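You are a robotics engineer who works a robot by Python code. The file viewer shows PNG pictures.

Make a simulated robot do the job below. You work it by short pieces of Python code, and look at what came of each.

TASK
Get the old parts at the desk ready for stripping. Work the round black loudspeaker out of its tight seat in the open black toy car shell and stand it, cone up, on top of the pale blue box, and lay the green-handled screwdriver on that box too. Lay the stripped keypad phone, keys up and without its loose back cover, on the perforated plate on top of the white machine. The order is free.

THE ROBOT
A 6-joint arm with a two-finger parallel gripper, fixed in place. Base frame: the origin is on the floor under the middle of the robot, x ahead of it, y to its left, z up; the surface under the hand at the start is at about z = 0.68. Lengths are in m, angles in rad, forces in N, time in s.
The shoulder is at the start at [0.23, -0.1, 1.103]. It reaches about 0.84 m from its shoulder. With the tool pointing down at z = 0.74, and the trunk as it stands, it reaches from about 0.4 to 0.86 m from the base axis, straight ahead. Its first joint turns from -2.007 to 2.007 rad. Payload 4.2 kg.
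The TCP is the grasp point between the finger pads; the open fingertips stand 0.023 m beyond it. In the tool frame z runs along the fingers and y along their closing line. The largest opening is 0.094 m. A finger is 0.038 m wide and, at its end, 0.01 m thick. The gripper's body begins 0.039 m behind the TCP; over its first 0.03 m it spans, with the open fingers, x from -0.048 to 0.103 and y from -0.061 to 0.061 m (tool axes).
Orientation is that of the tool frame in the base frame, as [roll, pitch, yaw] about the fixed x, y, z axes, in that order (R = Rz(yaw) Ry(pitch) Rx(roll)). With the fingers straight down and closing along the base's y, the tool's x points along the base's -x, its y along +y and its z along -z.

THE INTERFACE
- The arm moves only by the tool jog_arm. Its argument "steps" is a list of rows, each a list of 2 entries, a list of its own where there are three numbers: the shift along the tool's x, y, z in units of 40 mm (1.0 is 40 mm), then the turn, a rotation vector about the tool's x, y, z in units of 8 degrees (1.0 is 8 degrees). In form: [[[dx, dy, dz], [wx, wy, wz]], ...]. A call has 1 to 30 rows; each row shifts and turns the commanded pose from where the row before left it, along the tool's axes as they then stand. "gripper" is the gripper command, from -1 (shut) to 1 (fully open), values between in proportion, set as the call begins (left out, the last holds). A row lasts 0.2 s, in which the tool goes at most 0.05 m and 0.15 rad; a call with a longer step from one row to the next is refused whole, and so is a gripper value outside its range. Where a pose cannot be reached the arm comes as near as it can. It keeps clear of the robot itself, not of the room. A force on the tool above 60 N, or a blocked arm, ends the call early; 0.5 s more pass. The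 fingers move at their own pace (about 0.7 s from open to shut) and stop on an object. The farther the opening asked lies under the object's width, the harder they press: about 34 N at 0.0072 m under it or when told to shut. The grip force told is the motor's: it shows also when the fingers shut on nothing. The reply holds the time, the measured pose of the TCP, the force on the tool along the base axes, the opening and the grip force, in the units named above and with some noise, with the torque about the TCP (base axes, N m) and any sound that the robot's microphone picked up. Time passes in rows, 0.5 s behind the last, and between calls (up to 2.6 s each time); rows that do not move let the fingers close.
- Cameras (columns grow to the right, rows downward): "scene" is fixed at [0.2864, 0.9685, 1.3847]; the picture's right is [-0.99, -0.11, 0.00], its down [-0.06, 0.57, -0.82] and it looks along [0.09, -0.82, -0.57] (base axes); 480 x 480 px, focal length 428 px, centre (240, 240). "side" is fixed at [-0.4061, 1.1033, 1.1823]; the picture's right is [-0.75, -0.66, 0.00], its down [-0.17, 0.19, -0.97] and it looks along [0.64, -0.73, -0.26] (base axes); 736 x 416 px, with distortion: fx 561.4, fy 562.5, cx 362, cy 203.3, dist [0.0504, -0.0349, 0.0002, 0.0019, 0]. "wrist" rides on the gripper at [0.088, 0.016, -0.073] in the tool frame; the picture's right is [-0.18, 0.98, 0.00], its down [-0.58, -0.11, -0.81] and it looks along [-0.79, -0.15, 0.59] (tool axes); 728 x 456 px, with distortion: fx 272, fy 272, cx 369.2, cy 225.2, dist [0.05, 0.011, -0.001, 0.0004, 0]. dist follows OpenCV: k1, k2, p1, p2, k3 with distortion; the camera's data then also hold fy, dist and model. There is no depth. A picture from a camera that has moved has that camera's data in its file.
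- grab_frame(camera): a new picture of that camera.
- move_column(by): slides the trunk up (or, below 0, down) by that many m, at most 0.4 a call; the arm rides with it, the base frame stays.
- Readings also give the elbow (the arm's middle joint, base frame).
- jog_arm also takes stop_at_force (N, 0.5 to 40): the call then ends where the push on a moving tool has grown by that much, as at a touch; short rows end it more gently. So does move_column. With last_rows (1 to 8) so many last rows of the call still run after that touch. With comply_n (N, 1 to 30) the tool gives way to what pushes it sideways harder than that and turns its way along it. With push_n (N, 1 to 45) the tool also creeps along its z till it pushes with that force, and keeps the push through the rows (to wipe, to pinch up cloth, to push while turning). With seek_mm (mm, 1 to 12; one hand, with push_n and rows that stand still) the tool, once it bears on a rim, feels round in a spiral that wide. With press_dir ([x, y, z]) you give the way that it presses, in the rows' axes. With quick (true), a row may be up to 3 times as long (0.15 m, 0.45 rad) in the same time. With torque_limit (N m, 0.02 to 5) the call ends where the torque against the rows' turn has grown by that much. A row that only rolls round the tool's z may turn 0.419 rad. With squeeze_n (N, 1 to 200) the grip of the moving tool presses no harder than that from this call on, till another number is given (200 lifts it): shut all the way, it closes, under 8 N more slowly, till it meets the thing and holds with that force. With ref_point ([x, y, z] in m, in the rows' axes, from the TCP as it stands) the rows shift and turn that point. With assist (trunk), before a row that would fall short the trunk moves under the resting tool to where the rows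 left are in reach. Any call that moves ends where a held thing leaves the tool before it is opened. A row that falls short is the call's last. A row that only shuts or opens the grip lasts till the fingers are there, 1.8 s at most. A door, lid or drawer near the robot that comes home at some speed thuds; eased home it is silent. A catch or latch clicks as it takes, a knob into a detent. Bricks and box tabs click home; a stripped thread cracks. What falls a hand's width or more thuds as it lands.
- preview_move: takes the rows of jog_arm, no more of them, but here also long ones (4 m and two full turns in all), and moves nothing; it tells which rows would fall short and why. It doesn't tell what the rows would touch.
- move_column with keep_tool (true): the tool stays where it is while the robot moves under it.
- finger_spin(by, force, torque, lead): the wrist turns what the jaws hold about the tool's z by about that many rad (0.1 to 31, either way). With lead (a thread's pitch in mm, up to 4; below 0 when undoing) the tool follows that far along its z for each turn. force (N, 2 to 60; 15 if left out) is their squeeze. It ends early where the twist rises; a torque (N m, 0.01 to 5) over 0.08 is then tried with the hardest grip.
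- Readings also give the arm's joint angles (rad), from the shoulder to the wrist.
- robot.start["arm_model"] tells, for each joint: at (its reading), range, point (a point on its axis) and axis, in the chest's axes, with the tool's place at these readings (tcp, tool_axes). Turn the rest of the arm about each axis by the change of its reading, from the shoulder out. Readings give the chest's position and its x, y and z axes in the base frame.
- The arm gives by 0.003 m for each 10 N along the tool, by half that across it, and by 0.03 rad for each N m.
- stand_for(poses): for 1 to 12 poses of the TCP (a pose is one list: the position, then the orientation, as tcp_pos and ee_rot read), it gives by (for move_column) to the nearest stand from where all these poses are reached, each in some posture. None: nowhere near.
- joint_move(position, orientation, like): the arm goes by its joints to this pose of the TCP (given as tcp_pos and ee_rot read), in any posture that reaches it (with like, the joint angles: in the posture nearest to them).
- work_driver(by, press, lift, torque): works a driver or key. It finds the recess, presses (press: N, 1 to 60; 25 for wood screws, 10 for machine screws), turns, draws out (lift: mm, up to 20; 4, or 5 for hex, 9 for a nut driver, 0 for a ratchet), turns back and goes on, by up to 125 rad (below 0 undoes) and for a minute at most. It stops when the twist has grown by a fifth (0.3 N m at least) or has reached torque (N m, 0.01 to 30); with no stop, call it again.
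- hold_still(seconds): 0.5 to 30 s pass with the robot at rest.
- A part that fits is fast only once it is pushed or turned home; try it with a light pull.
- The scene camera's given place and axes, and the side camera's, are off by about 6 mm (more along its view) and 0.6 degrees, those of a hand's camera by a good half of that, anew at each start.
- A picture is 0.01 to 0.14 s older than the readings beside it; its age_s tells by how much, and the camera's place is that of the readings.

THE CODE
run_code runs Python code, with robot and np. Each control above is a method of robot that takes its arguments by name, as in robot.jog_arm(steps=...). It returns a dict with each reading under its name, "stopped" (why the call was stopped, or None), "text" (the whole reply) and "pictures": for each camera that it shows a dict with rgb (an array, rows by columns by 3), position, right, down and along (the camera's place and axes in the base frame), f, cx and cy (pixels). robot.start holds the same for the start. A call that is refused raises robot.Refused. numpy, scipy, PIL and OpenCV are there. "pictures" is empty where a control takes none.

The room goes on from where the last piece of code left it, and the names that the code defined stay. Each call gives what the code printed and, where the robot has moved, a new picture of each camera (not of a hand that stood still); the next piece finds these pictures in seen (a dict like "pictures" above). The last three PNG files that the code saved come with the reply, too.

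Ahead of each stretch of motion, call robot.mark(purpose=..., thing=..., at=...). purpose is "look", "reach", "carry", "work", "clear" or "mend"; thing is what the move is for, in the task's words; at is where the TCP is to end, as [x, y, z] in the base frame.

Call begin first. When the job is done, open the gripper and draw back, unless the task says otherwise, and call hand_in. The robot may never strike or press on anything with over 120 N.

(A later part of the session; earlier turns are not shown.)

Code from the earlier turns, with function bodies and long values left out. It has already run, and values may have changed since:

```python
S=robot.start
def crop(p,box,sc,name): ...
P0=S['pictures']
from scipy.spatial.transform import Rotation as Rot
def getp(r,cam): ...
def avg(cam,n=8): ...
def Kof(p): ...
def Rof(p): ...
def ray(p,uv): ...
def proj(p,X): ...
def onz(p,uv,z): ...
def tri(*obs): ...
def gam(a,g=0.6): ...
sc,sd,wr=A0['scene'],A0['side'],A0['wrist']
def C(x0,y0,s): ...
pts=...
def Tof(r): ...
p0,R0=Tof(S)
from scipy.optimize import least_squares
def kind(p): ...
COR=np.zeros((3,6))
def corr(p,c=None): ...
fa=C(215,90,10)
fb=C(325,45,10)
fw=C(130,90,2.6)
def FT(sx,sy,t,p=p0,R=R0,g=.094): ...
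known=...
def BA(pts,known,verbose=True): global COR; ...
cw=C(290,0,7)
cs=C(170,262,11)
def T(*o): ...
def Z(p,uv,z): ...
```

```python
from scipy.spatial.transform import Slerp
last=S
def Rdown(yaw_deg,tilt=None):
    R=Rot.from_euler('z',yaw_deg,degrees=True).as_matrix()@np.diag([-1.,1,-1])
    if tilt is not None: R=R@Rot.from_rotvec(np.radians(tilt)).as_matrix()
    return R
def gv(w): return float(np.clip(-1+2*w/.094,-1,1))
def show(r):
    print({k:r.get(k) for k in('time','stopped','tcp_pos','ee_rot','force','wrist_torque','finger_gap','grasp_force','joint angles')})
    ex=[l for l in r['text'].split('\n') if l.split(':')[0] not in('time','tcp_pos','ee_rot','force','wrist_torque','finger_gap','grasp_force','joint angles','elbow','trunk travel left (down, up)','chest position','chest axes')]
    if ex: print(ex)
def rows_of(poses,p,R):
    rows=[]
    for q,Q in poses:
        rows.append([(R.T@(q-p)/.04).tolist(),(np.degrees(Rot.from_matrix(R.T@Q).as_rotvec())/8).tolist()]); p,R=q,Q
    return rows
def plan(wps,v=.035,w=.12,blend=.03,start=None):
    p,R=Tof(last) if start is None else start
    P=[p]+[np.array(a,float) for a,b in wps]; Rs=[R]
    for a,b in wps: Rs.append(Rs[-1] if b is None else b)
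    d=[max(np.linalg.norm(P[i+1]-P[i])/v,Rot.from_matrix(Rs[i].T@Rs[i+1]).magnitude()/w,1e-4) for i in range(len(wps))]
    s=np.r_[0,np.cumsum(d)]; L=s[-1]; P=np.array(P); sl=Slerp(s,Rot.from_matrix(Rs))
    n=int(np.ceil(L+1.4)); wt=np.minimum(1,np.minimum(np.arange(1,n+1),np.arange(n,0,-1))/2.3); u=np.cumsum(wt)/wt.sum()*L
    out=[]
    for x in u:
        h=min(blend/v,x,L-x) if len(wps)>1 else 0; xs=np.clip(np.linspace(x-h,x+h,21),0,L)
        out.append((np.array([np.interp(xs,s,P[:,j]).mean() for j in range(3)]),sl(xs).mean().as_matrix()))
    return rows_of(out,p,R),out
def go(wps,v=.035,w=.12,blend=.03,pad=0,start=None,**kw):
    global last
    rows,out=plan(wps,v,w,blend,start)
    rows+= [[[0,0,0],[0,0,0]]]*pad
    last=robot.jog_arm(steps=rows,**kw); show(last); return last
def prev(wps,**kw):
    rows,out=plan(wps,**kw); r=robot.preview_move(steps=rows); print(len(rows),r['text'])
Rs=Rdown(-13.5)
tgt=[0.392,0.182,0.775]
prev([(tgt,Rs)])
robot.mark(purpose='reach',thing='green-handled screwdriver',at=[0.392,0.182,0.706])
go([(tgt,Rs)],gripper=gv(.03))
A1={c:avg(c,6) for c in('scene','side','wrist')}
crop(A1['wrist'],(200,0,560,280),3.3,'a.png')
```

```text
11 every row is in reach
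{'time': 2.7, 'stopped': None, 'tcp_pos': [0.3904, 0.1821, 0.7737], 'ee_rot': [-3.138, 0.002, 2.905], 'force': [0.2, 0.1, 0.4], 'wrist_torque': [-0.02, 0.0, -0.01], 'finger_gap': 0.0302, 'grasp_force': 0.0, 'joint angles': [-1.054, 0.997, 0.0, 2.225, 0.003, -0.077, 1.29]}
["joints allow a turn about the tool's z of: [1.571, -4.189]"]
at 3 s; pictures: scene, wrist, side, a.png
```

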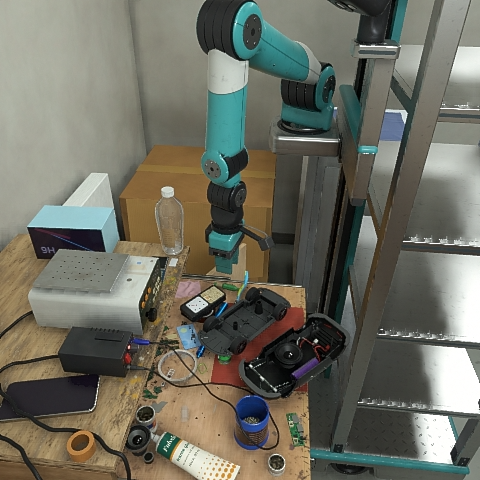

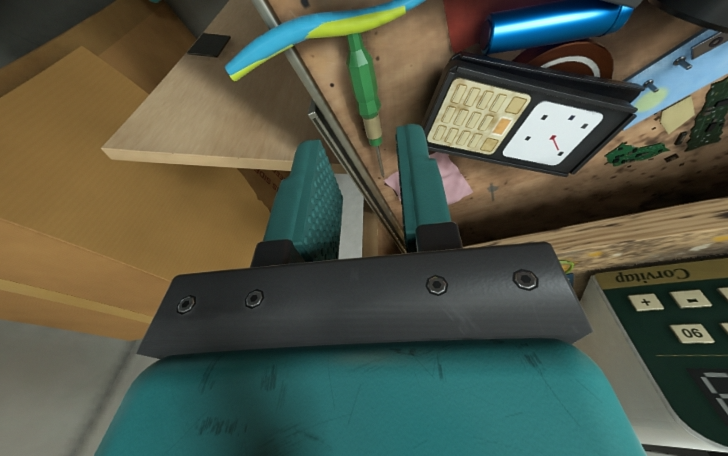

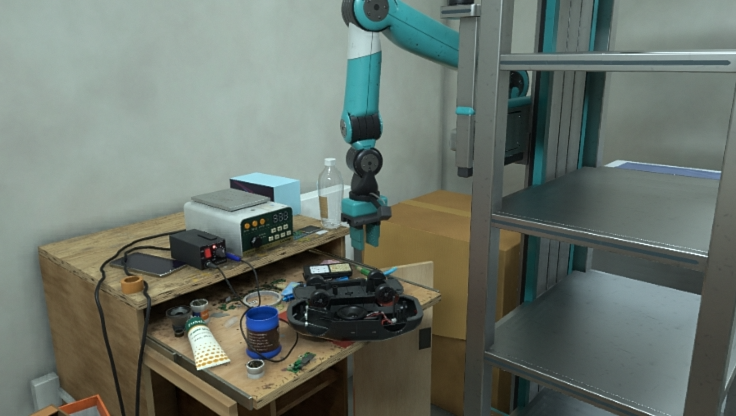

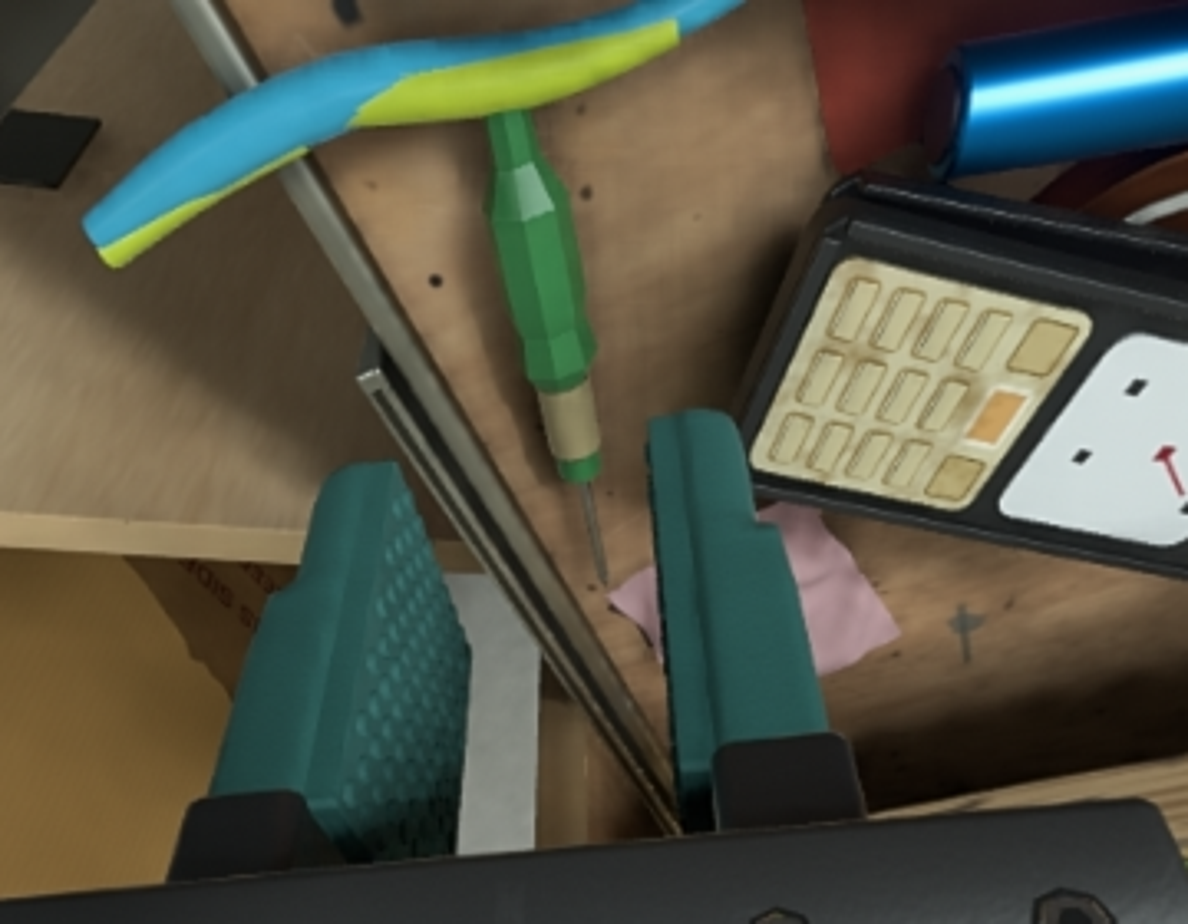

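```python
w2=A1['wrist']
crop(w2,(300,0,440,200),6,'a.png')
crop(gam(w2['rgb']),(410,20,660,210),5,'b.png')
crop(A1['scene'],(195,225,285,305),11,'c.png')
```

```text
at 3 s; pictures: a.png, b.png, c.png
```

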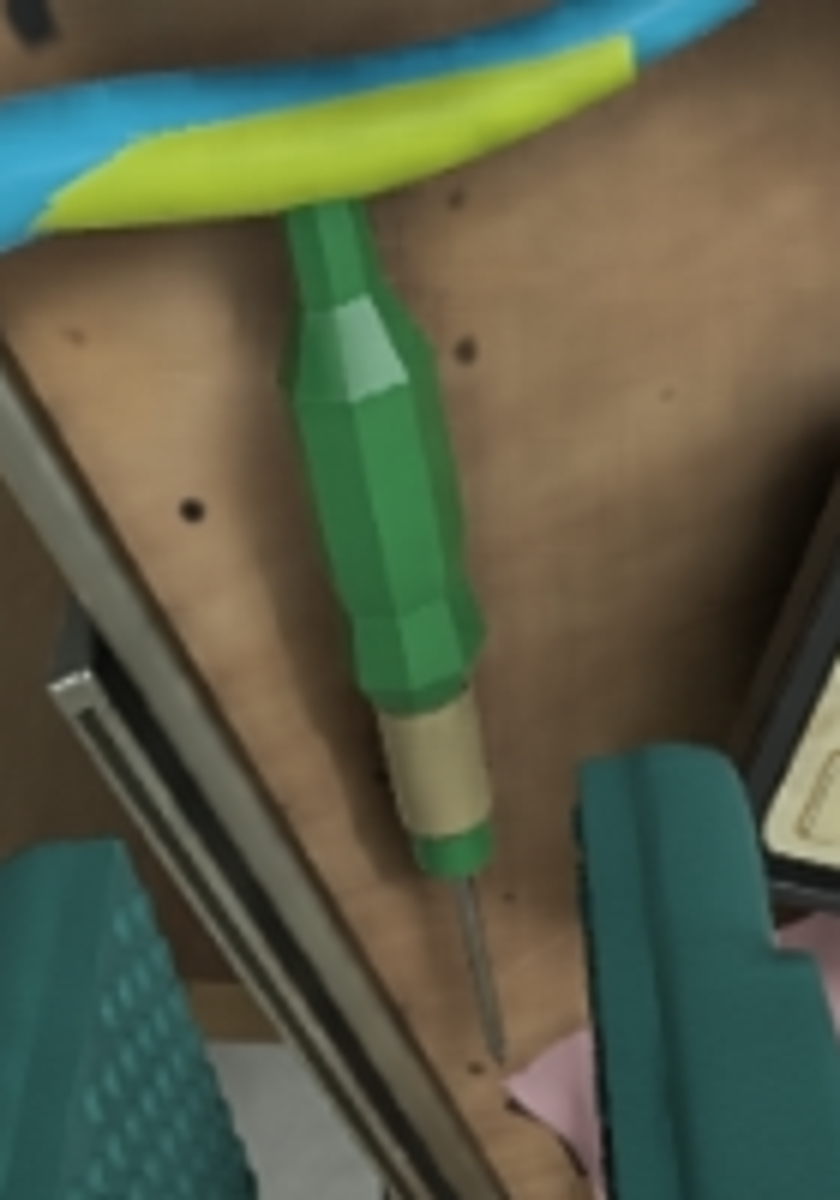

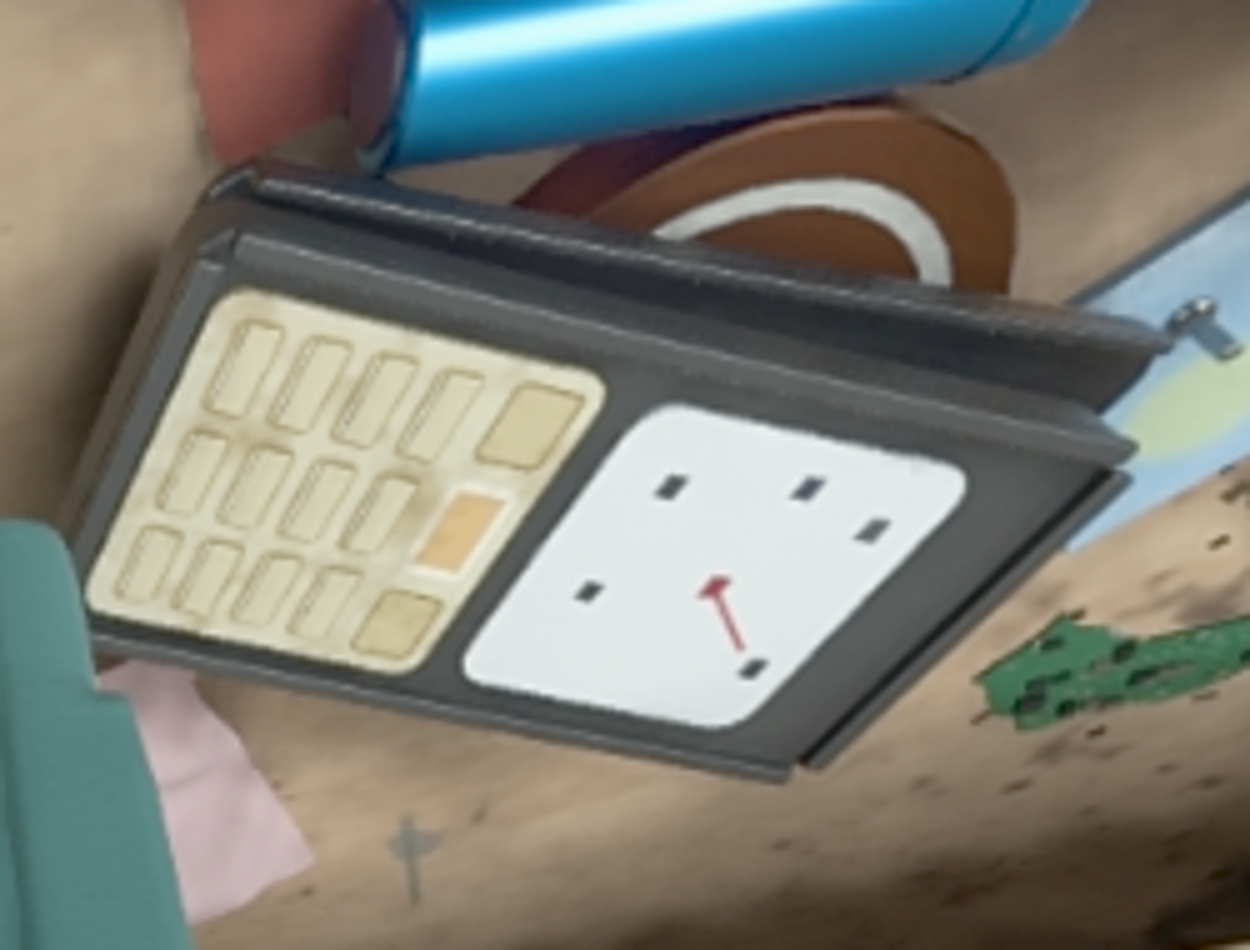

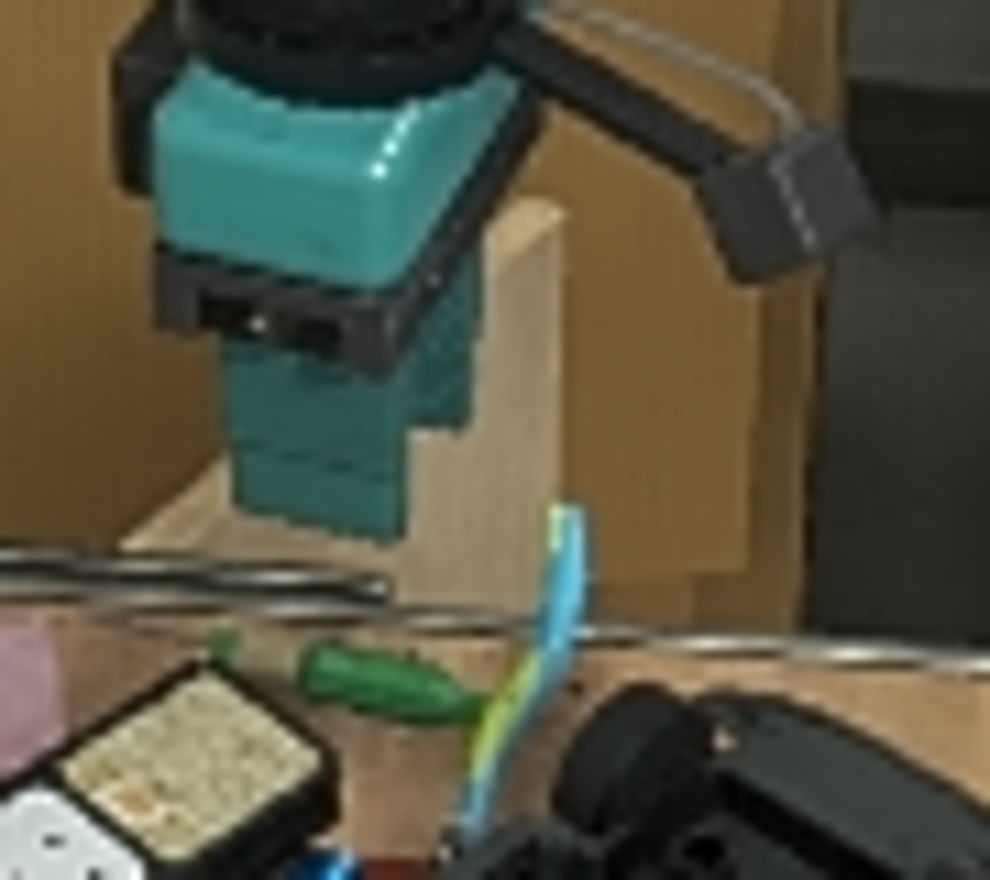

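```python
ea=C(300,0,6); eb=C(410,20,5); ec=C(195,225,11); e0=C(200,0,3.3)
p1,R1=Tof(last)
pts.update({
'dot1':[(wr,cw(239,132)),(w2,ea(191,510))],
'dot2':[(wr,cw(386,85)),(w2,ea(466,351))],
'tip':[(wr,cw(354,545)),(w2,ea(501,1065))],
'cl1':[(wr,cw(356,578)),(w2,ea(501,1085))],
'cl2':[(wr,cw(651,707)),(sc,cs(56,391)),(w2,eb(315,860))],
'd1':[(wr,cw(827,461)),(sc,cs(291,475)),(w2,eb(714,587))],
'd2':[(wr,cw(797,381)),(sc,cs(372,467)),(w2,eb(671,487))],
'd3':[(wr,cw(853,527)),(sc,cs(213,479)),(w2,eb(753,668))],
'd4':[(wr,cw(897,442)),(sc,cs(279,524)),(w2,eb(873,531))],
'd5':[(wr,cw(862,403)),(sc,cs(325,511)),(w2,eb(807,490))],
'd6':[(wr,cw(764,446)),(sc,cs(329,433)),(w2,eb(589,592))],
'ok':[(wr,cw(696,381)),(sc,cs(408,395)),(w2,eb(460,530))],
'railend':[(wr,cw(162,212)),(w2,ea(70,682))],
'cross':[(wr,cw(715,705)),(w2,eb(411,845))],
'cardc':[(wr,cw(1044,537)),(w2,eb(1062,552))],
})
pts.pop('cardc')
pts['tipblue'].append((w2,e0(98,245)))
known+=[(sc,ec(404,545),FT(1,1,.009,p1,R1,.0302)),(sc,ec(233,508),FT(-1,1,.009,p1,R1,.0302)),
(w2,e0(647,420),FT(1,1,0,p1,R1,.0302)),(w2,e0(398,461),FT(1,-1,0,p1,R1,.0302)),(w2,e0(472,652),FT(-1,-1,0,p1,R1,.0302))]
W=BA(pts,known)
zc=.688
for n,uv in dict(tail=(325,205),h0=(358,365),h0l=(280,380),h0r=(437,345),h1=(418,640),h1l=(353,655),h1r=(486,625),neck=(458,860)).items(): print(n,Z(w2,ea(*uv),zc))
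print('rail in',Z(w2,ea(0,335),.684),Z(w2,ea(300,865),.684),Z(w2,ea(505,1195),.684))
print('brush edge',Z(w2,ea(325,200),.69),Z(w2,ea(325,200),.698),Z(w2,ea(100,228),.69),Z(w2,ea(500,140),.69))
print('brush yellow end',T((w2,ea(633,50)),(sc,cs(752,372))), T((w2,ea(60,200)),(sc,cs(808,240))))
```

```text
[[ 0.0012  0.0005 -0.0038  0.0037 -0.0077  0.0057]
 [ 0.0025  0.0009  0.0019  0.0025  0.0002 -0.0092]
 [ 0.0002  0.0018  0.0025  0.0042 -0.0046 -0.0016]]
box_fl [0.8438 0.2171 0.8512] [[-0.0, 0.1], [0.1, -0.1]]
box_fr [0.6731 0.2085 0.8529] [[0.1, -0.1], [-0.5, -0.2], [-0.2, -0.3]]
box_br [0.6786 0.1142 0.8527] [[-0.2, -0.3], [-0.0, -0.1], [0.0, -0.4]]
box_bl [0.8488 0.1237 0.8529] [[-0.0, 0.1], [0.1, -0.1]]
pl_fl [0.7274 0.4116 0.8555] [[0.2, -0.5], [-0.6, 0.5]]
pl_fr [0.581  0.4065 0.8549] [[0.0, -0.1], [-0.1, 0.1]]
pl_br [0.5806 0.2973 0.8576] [[-0.2, -0.3], [-0.4, -0.4], [-0.1, -1.0]]
pl_bl [0.7296 0.2986 0.858 ] [[-0.3, 0.1], [1.2, 0.0], [0.2, 0.0]]
cap [0.5297 0.1478 0.9311] [[0.2, -0.1], [-0.0, 0.5], [0.0, 0.3]]
sticker [0.5566 0.3104 0.8471] [[-0.1, 0.1], [0.0, -0.2], [-0.0, -0.1]]
label [0.52   0.1922 0.7604] [[-0.2, 0.1], [0.1, -0.1], [0.0, -0.1]]
spk [0.242  0.3928 0.7108] [[0.1, -0.3], [-0.2, 0.2]]
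keys [0.4201 0.2356 0.7072] [[0.6, 0.4], [0.1, -0.1], [-0.0, 0.3]]
disp [0.4496 0.2736 0.7075] [[0.2, 0.2], [-0.1, -0.1], [-0.1, 0.1]]
conn [0.1842 0.3405 0.6938] [[0.1, -0.1], [-0.1, 0.1]]
sd_neck [0.4241 0.175  0.6887] [[0.1, -0.4], [1.0, 0.5], [0.4, 0.2]]
tipblue [0.353  0.1172 0.6877] [[-0.4, 0.4], [-1.6, -0.1], [-0.2, -0.0]]
corner [0.2014 0.1551 0.6806] [[-0.0, 0.1], [0.0, -0.0]]
ring [0.4592 0.4304 0.6887] [[1.1, 0.2], [0.0, 0.1], [0.1, 0.5]]
ax1 [0.3147 0.4382 0.7172] [[-0.1, 0.3], [0.2, -0.2]]
ax2 [0.265  0.4865 0.7178] [[0.1, -0.1], [-0.1, 0.1]]
cup [0.3026 0.5528 0.7519] [[-0.1, 0.3], [0.3, -0.2]]
dot1 [0.3822 0.164  0.6821] [[0.2, 0.1], [-0.1, -0.0]]
dot2 [0.3797 0.1945 0.6831] [[-0.2, 0.0], [0.1, -0.0]]
tip [0.4591 0.1665 0.6878] [[0.2, 0.0], [-0.1, 0.0]]
cl1 [0.4699 0.1627 0.68  ] [[-0.3, -0.0], [0.1, -0.0]]
cl2 [0.5135 0.2292 0.6814] [[0.3, -0.2], [0.1, 0.2], [-0.1, 0.2]]
d1 [0.4521 0.2748 0.7076] [[-0.0, -0.1], [-0.3, -0.1], [0.0, -0.0]]
d2 [0.436  0.2697 0.7069] [[-0.0, 0.0], [-0.2, -0.2], [0.0, -0.1]]
d3 [0.4665 0.2797 0.7087] [[0.0, 0.0], [0.2, 0.1], [-0.0, 0.0]]
d4 [0.4514 0.2896 0.7074] [[-0.1, -0.1], [-0.1, 0.1], [0.0, 0.0]]
d5 [0.4432 0.2829 0.7064] [[0.0, 0.1], [-0.1, -0.2], [-0.0, -0.1]]
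d6 [0.4464 0.2619 0.7079] [[0.1, -0.1], [-0.2, -0.1], [-0.0, -0.0]]
ok [0.4316 0.2488 0.7075] [[-0.1, -0.1], [-0.0, 0.1], [0.0, 0.0]]
railend [0.3904 0.1451 0.6871] [[0.1, 0.0], [-0.0, -0.0]]
cross [0.5166 0.2447 0.6811] [[-0.0, 0.0], [0.0, -0.0]]
[[-0.4, 0.2], [0.2, -0.2], [-0.5, 0.1], [0.3, -0.1], [0.4, -0.0], [-0.4, 0.2], [0.0, -0.0], [0.6, 1.0], [3.8, 1.5], [4.0, 1.8], [0.6, 1.5], [0.5, 0.1], [0.8, -0.1], [-3.5, -5.0], [-2.5, -5.2], [-0.5, -0.7]]
tail [0.3631 0.1886 0.688 ]
h0 [0.3749 0.186  0.688 ]
h0l [0.3732 0.1791 0.688 ]
h0r [0.3763 0.193  0.688 ]
h1 [0.4003 0.1806 0.688 ]
h1l [0.3991 0.1738 0.688 ]
h1r [0.4017 0.1875 0.688 ]
neck [0.4267 0.174  0.688 ]
rail in [0.3615 0.1568 0.684 ] [0.4225 0.1554 0.684 ] [0.4876 0.1562 0.684 ]
brush edge [0.3622 0.1891 0.69  ] [0.3598 0.1906 0.698 ] [0.3566 0.1714 0.69  ] [0.3643 0.2035 0.69  ]
brush yellow end (array([0.3626, 0.2148, 0.6909]), [0.00046047013642904215, 0.0004604701364289582]) (array([0.3541, 0.1693, 0.6899]), [0.0003913351831099335, 0.0003913351831099655])
at 3 s; pictures: none, as the robot has not moved
```

```python
r=robot.grab_frame(camera='wrist'); print({k:v for k,v in r.items() if k not in('pictures','rgb')})
pw=P0['wrist']; HE_R=Rof(pw)@R0; HE_t=R0.T@(pw['position']-p0); print(HE_R,HE_t)
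def pose_from(p):
    R=Rof(p).T@HE_R; return np.array(p['position'])-R@HE_t,R
for p in(wr,w2,getp(r,'wrist'),seen['wrist']):
    q,Q=pose_from(p); print(q,Rot.from_matrix(Q).as_euler('xyz'))
print(last['pictures'].keys())
if 'wrist' in last['pictures']: print(pose_from(last['pictures']['wrist'])[0])
```

```text
{'stopped': None, 'text': 'taken', 'taken': ''}
[[-0.1872  0.9823  0.0002]
 [-0.581  -0.1105 -0.8064]
 [-0.7921 -0.1511  0.5914]] [ 0.0884  0.0163 -0.0723]
[0.3322 0.2356 1.0766] [ 3.141  0.    -3.14 ]
[0.3939 0.1829 0.7733] [-3.1379  0.0024  2.9093]
[0.3939 0.1829 0.7733] [-3.1379  0.0024  2.9093]
[0.3939 0.1829 0.7733] [-3.1379  0.0024  2.9093]
dict_keys([])
at 3 s; pictures: none, as the robot has not moved
```

```python
for i in range(2):
    last=robot.hold_still(seconds=0.5); show(last); print(last['chest position'],last['chest axes'])
    q,Q=pose_from(getp(robot.grab_frame(camera='wrist'),'wrist')); print(q,Rot.from_matrix(Q).as_euler('xyz'))
```

```text
{'time': 3.2, 'stopped': None, 'tcp_pos': [0.3903, 0.1822, 0.7741], 'ee_rot': [-3.138, 0.004, 2.905], 'force': [0.2, 0.2, -0.3], 'wrist_torque': [-0.02, 0.03, 0.0], 'finger_gap': 0.0302, 'grasp_force': 0.1, 'joint angles': [-1.054, 0.997, 0.0, 2.225, 0.003, -0.077, 1.29]}
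['mean force: [-0.27, -0.13, 0.09]']
[0.2304, 0.0008, 1.1026] [[1.0, 0.0, 0.0], [0.0, 1.0, 0.0], [0.0, 0.0, 1.0]]
[0.3938 0.1831 0.7737] [-3.1385  0.0029  2.9098]
{'time': 3.7, 'stopped': None, 'tcp_pos': [0.3903, 0.1822, 0.7742], 'ee_rot': [-3.138, 0.004, 2.905], 'force': [0.0, 0.0, -0.2], 'wrist_torque': [0.01, 0.01, -0.03], 'finger_gap': 0.0302, 'grasp_force': 0.0, 'joint angles': [-1.054, 0.997, 0.0, 2.225, 0.003, -0.077, 1.29]}
['mean force: [-0.05, 0.21, 0.21]']
[0.2304, 0.0008, 1.1026] [[1.0, 0.0, 0.0], [0.0, 1.0, 0.0], [0.0, 0.0, 1.0]]
[0.3938 0.1831 0.7738] [-3.1386  0.003   2.9098]
at 4 s; pictures: scene, wrist, side
```

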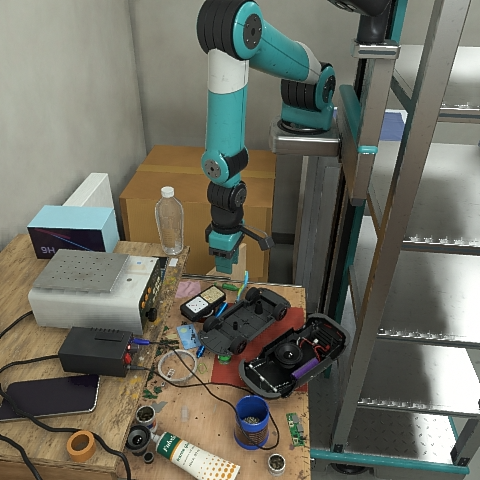

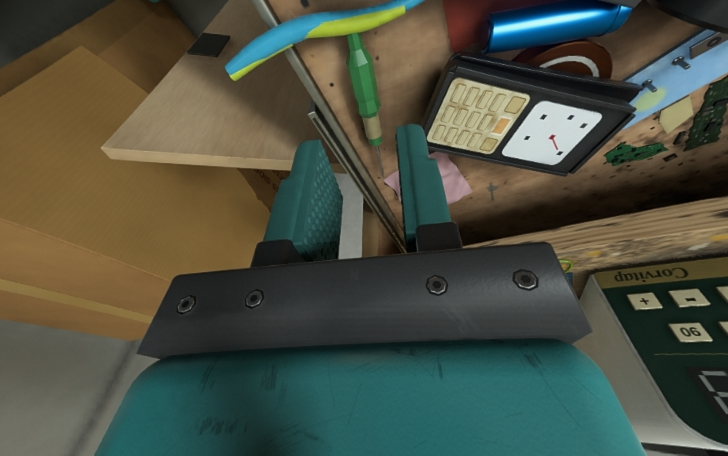

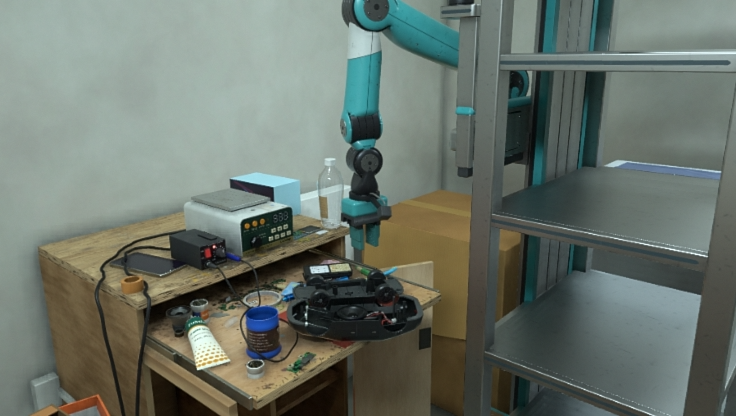

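```python
p1,R1=pose_from(w2)
known=known[:11]+[(sc,ec(404,545),FT(1,1,.009,p1,R1,.0302)),(sc,ec(233,508),FT(-1,1,.009,p1,R1,.0302)),
(w2,e0(647,420),FT(1,1,0,p1,R1,.0302)),(w2,e0(398,461),FT(1,-1,0,p1,R1,.0302)),(w2,e0(472,652),FT(-1,-1,0,p1,R1,.0302))]
W=BA(pts,known)
for n,uv in dict(tail=(325,205),h0=(358,365),h0l=(280,380),h0r=(437,345),h1=(418,640),h1l=(353,655),h1r=(486,625),neck=(458,860)).items(): print(n,Z(w2,ea(*uv),zc))
print('rail in',Z(w2,ea(0,335),.684),Z(w2,ea(300,865),.684),Z(w2,ea(505,1195),.684))
```

```text
[[ 0.0032 -0.0003 -0.0052  0.0052 -0.0042  0.004 ]
 [ 0.0034  0.0006 -0.0005  0.0031  0.0016 -0.0117]
 [ 0.0013  0.0017  0.0039  0.0053 -0.0032 -0.0017]]
box_fl [0.847  0.2167 0.851 ] [[-0.0, 0.1], [0.1, -0.1]]
box_fr [0.6751 0.2086 0.8525] [[0.2, 0.0], [-0.5, -0.1], [-0.2, -0.1]]
box_br [0.6808 0.114  0.8521] [[-0.1, -0.2], [-0.1, -0.0], [0.0, -0.2]]
box_bl [0.8523 0.1229 0.8525] [[-0.0, 0.1], [0.1, -0.1]]
pl_fl [0.7295 0.4122 0.8559] [[0.2, -0.5], [-0.6, 0.5]]
pl_fr [0.5824 0.4072 0.8551] [[0.0, -0.1], [-0.1, 0.1]]
pl_br [0.5822 0.2975 0.8574] [[-0.2, -0.3], [-0.3, -0.3], [-0.1, -0.8]]
pl_bl [0.7318 0.2987 0.8578] [[-0.2, 0.2], [1.3, 0.1], [0.2, 0.2]]
cap [0.5308 0.1483 0.9309] [[0.4, -0.0], [-0.1, 0.5], [-0.0, 0.3]]
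sticker [0.5582 0.3107 0.8467] [[-0.1, 0.2], [0.1, -0.2], [-0.0, -0.0]]
label [0.5219 0.1923 0.7596] [[-0.1, 0.1], [0.1, -0.1], [-0.0, -0.0]]
spk [0.2431 0.3932 0.7097] [[0.1, -0.3], [-0.2, 0.2]]
keys [0.422  0.2359 0.7061] [[0.7, 0.4], [-0.0, -0.1], [-0.0, 0.3]]
disp [0.4515 0.2739 0.7065] [[0.2, 0.2], [-0.2, -0.1], [-0.1, 0.0]]
conn [0.1854 0.3406 0.6923] [[0.1, -0.2], [-0.1, 0.1]]
sd_neck [0.4261 0.1752 0.6875] [[0.1, -0.4], [0.9, 0.5], [0.4, 0.2]]
tipblue [0.3548 0.1169 0.686 ] [[-0.3, 0.4], [-1.6, -0.1], [-0.2, -0.0]]
corner [0.2029 0.1545 0.6785] [[-0.0, 0.0], [0.0, -0.0]]
ring [0.4614 0.4308 0.6876] [[0.9, 0.1], [0.1, 0.2], [0.1, 0.5]]
ax1 [0.3159 0.4389 0.7164] [[-0.1, 0.3], [0.2, -0.2]]
ax2 [0.266  0.4873 0.717 ] [[0.1, -0.1], [-0.1, 0.1]]
cup [0.3035 0.5539 0.7516] [[-0.1, 0.3], [0.3, -0.2]]
dot1 [0.3841 0.1641 0.6807] [[0.2, 0.1], [-0.1, -0.0]]
dot2 [0.3818 0.1946 0.6812] [[-0.3, 0.0], [0.1, -0.0]]
tip [0.461  0.1666 0.6868] [[0.2, 0.0], [-0.1, 0.0]]
cl1 [0.4718 0.1628 0.679 ] [[-0.3, -0.0], [0.1, -0.0]]
cl2 [0.5157 0.2294 0.6803] [[0.3, -0.2], [0.1, 0.3], [-0.1, 0.2]]
d1 [0.454  0.2752 0.7066] [[0.0, -0.2], [-0.3, -0.1], [-0.0, 0.0]]
d2 [0.4379 0.27   0.7059] [[0.0, -0.0], [-0.2, -0.2], [-0.0, -0.0]]
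d3 [0.4684 0.28   0.7077] [[0.1, -0.0], [0.2, 0.2], [-0.0, 0.1]]
d4 [0.4533 0.29   0.7065] [[-0.1, -0.2], [-0.1, 0.1], [0.0, 0.1]]
d5 [0.4451 0.2833 0.7054] [[0.1, 0.1], [-0.1, -0.2], [-0.0, -0.1]]
d6 [0.4483 0.2622 0.7069] [[0.1, -0.2], [-0.2, -0.1], [-0.0, 0.0]]
ok [0.4335 0.2492 0.7064] [[-0.1, -0.1], [-0.0, 0.1], [0.0, 0.1]]
railend [0.3921 0.1452 0.6859] [[0.0, 0.0], [-0.0, -0.0]]
cross [0.5187 0.2449 0.68  ] [[-0.0, 0.0], [0.0, -0.0]]
[[-0.2, 0.1], [0.4, -0.2], [-0.2, -0.0], [0.4, -0.1], [0.6, -0.0], [-0.3, 0.1], [0.1, -0.2], [-0.4, -1.0], [-0.1, 0.3], [1.4, 1.3], [-0.3, 0.8], [-0.3, 0.0], [0.1, -0.1], [-1.1, -1.0], [0.7, -1.1], [2.2, 1.8]]
tail [0.3645 0.1891 0.688 ]
h0 [0.3762 0.1865 0.688 ]
h0l [0.3745 0.1796 0.688 ]
h0r [0.3776 0.1935 0.688 ]
h1 [0.4015 0.1811 0.688 ]
h1l [0.4003 0.1743 0.688 ]
h1r [0.4028 0.1879 0.688 ]
neck [0.4277 0.1745 0.688 ]
rail in [0.3629 0.1575 0.684 ] [0.4236 0.1559 0.684 ] [0.4884 0.1566 0.684 ]
at 4 s; pictures: none, as the robot has not moved
```

```python
def cur(): return pose_from(getp(robot.grab_frame(camera='wrist'),'wrist'))
def mv(wps,**kw):
    r=go(wps,start=cur(),**kw); q,Q=cur(); print('cam-based',q,np.degrees(Rot.from_matrix(Q@np.diag([-1.,1,-1])).as_euler('xyz'))); return r
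def grip(w,n=1,**kw):
    global last
    last=robot.jog_arm(steps=[[[0,0,0],[0,0,0]]]*n,gripper=gv(w),**kw); show(last); return last
Rs=Rdown(-12.8)
robot.mark(purpose='reach',thing='green-handled screwdriver',at=[0.392,0.183,0.7058])
mv([([0.3925,0.1832,0.7058],Rs)],v=.02,gripper=gv(.0235),stop_at_force=5)
w3=avg('wrist',3); crop(w3,(240,60,500,280),4,'a.png')
```

```text
{'time': 6.8, 'stopped': None, 'tcp_pos': [0.3895, 0.1827, 0.7068], 'ee_rot': [3.138, -0.002, 2.915], 'force': [-0.5, 1.3, 0.0], 'wrist_torque': [-0.02, -0.01, 0.02], 'finger_gap': 0.023, 'grasp_force': 0.0, 'joint angles': [-1.054, 1.199, 0.0, 2.108, -0.002, -0.168, 1.281]}
["joints allow a turn about the tool's z of: [1.571, -4.189]"]
cam-based [0.3913 0.183  0.7072] [  0.0942   0.0056 -12.7807]
at 7 s; pictures: scene, wrist, side, a.png
```

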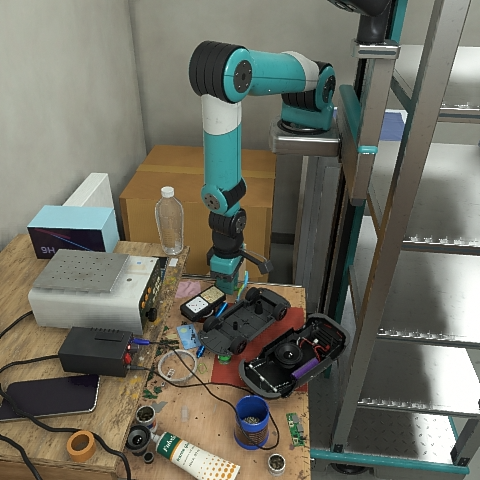

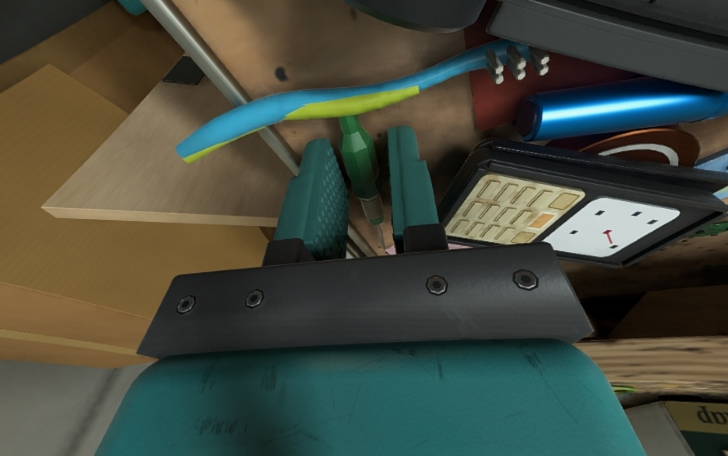

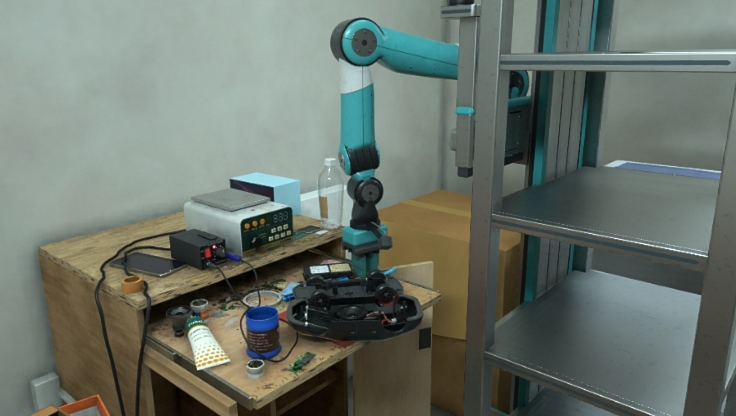

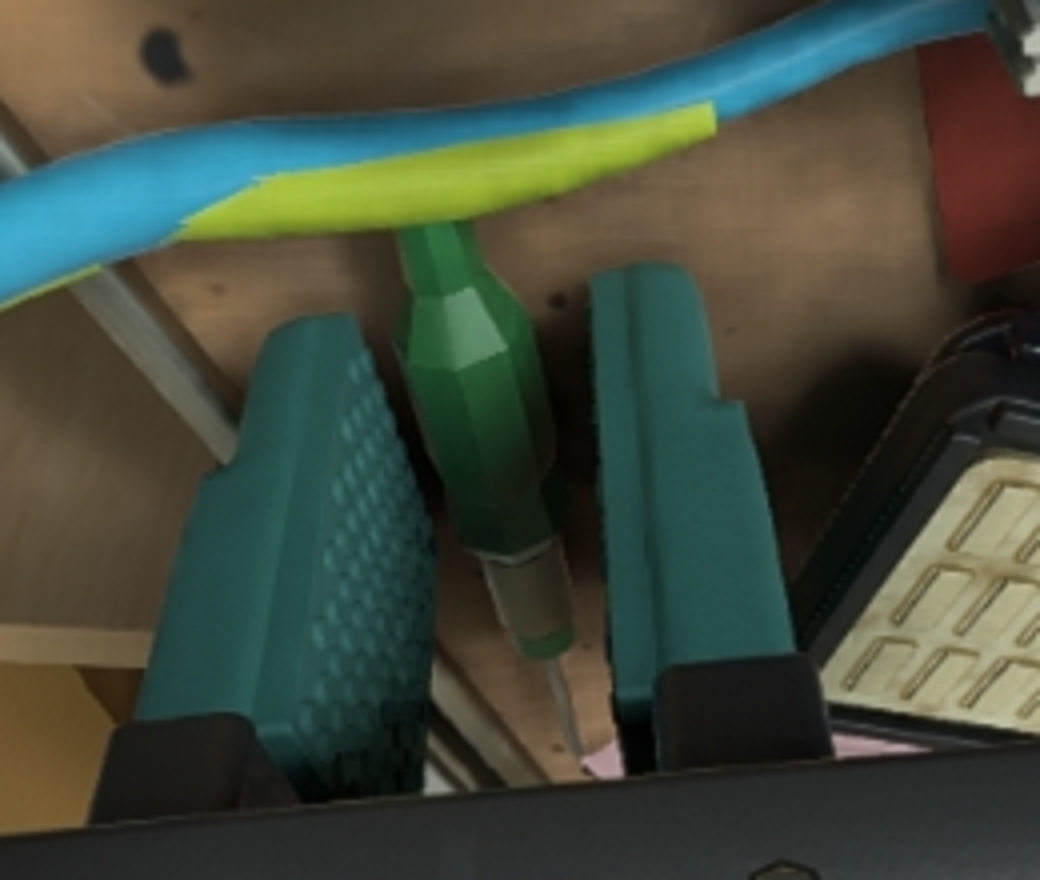

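```python
last=robot.jog_arm(steps=[[[0,0,0],[0,0,0]],[[0,0,.0015/.04],[0,0,0]]]+[[[0,0,0],[0,0,0]]]*4,gripper=-1,squeeze_n=15); show(last); print(cur()[0])
w4=avg('wrist',3); crop(w4,(240,60,500,280),4,'a.png')
crop(gam(w3['rgb']),(430,100,728,290),4,'b.png')
```

```text
{'time': 8.7, 'stopped': None, 'tcp_pos': [0.3895, 0.1827, 0.7066], 'ee_rot': [3.14, -0.002, 2.915], 'force': [-0.4, 0.0, 2.4], 'wrist_torque': [-0.01, 0.02, -0.02], 'finger_gap': 0.014, 'grasp_force': 13.2, 'joint angles': [-1.054, 1.201, 0.0, 2.107, -0.003, -0.168, 1.279]}
['mean force: [0.13, -0.03, 3.05]', "joints allow a turn about the tool's z of: [1.571, -4.189]"]
[0.3913 0.1831 0.707 ]
at 9 s; pictures: scene, wrist, side, a.png, b.png
```

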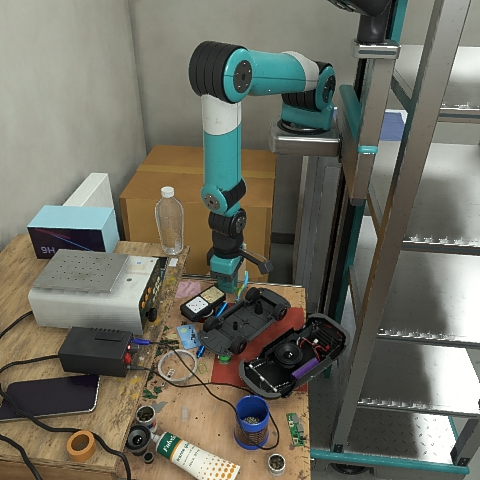

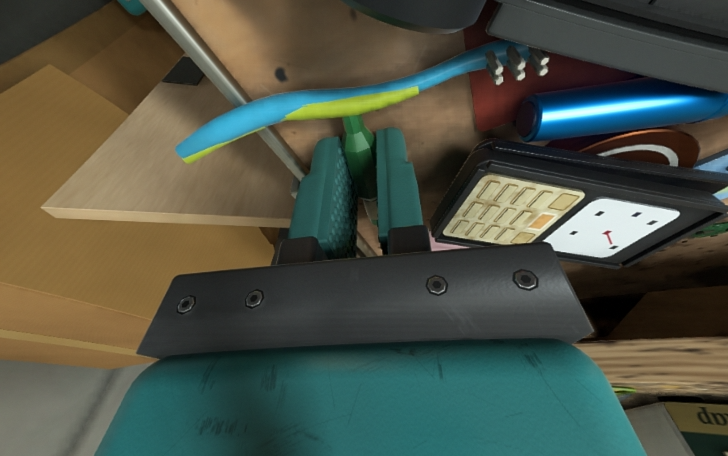

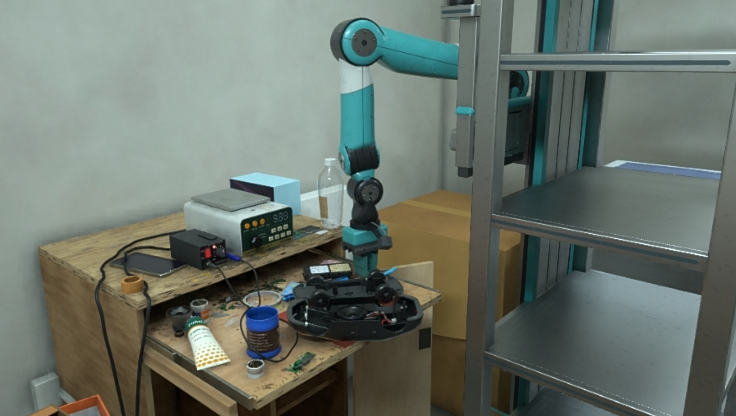

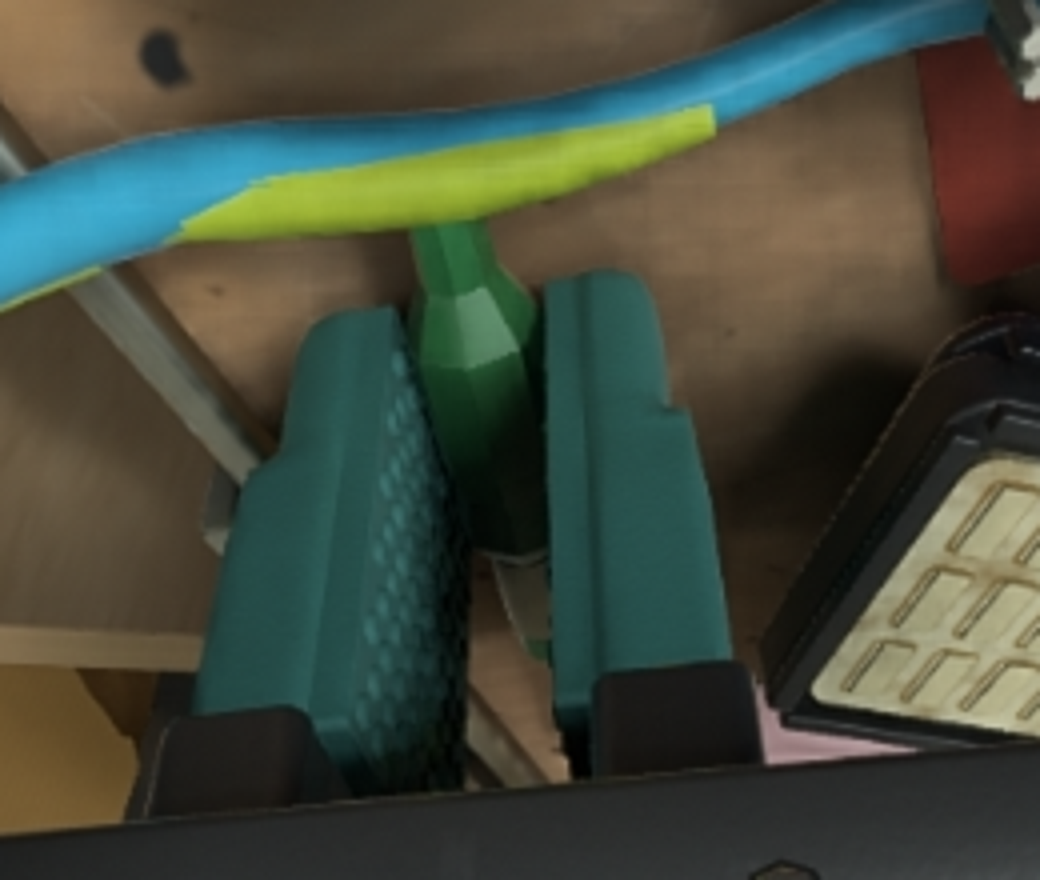

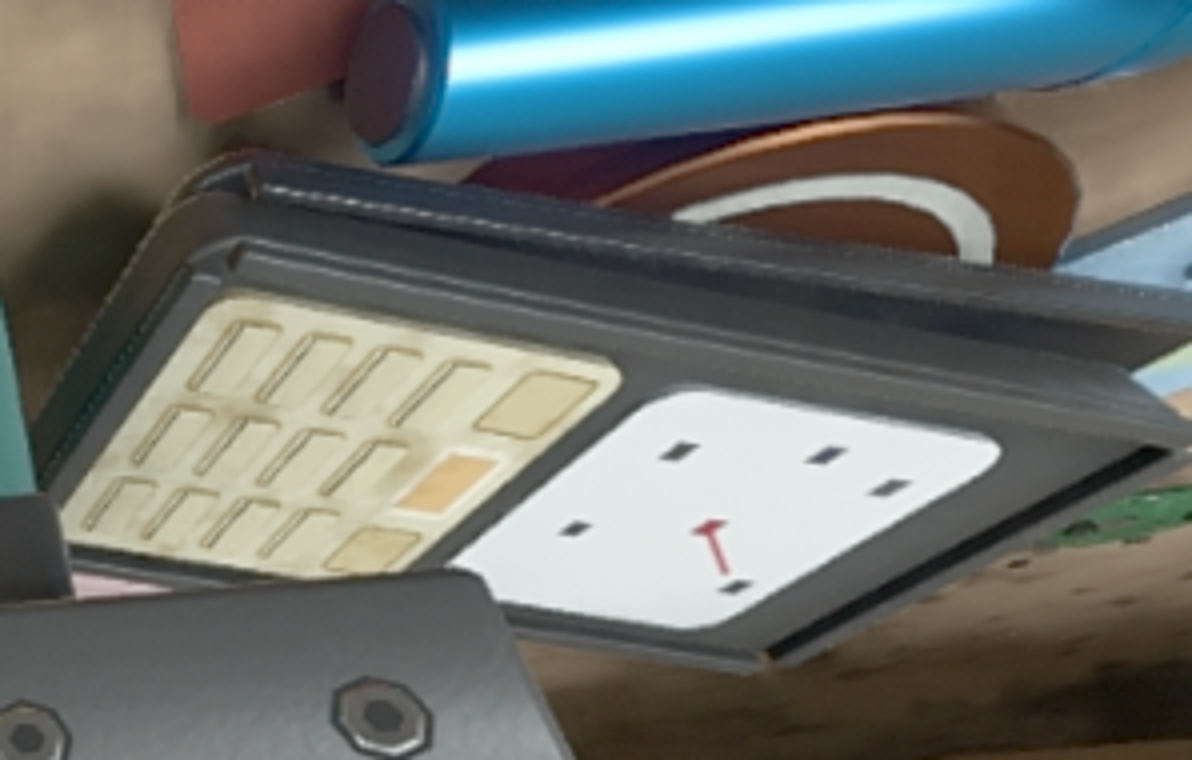

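```python
q,Q=cur()
ax=-Q[:,0]
pre=[(q+ax*.002+[0,0,.002],Q),(q+ax*.006+[0,0,.004],Q),(q+ax*.009+[0,0,.009],Q)]
wps=[([0.402,0.195,0.91],Rs),([0.52,0.235,0.985],Rs),([0.755,0.19,0.945],Rs),([0.773,0.183,0.895],Rs)]
rows2,out=plan(wps,v=.036,blend=.04,start=pre[-1])
rows=rows_of(pre,q,Q)+rows2
pv=robot.preview_move(steps=rows); print(len(rows),pv['text'])
if 'every row is in reach' in pv['text']:
    robot.mark(purpose='carry',thing='green-handled screwdriver',at=[0.773,0.183,0.879])
    last=robot.jog_arm(steps=rows); show(last); print(cur())
    A2={c:avg(c,4) for c in('scene','side','wrist')}
    crop(A2['scene'],(10,150,150,270),8,'a.png'); crop(A2['side'],(210,120,330,220),9,'b.png')
```

```text
23 every row is in reach
{'time': 13.7, 'stopped': None, 'tcp_pos': [0.7728, 0.1805, 0.893], 'ee_rot': [3.138, -0.002, 2.915], 'force': [0.8, 0.4, -0.1], 'wrist_torque': [0.01, 0.05, 0.03], 'finger_gap': 0.014, 'grasp_force': 13.2, 'joint angles': [-0.475, 1.143, 0.0, 1.026, -0.005, 0.972, 0.707]}
["joints allow a turn about the tool's z of: [2.269, -3.665]"]
(array([0.7744, 0.1795, 0.8931]), array([[-0.9752,  0.2213,  0.0008],
       [ 0.2213,  0.9752,  0.0035],
       [-0.    ,  0.0036, -1.    ]]))
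at 14 s; pictures: scene, wrist, side, a.png, b.png
```

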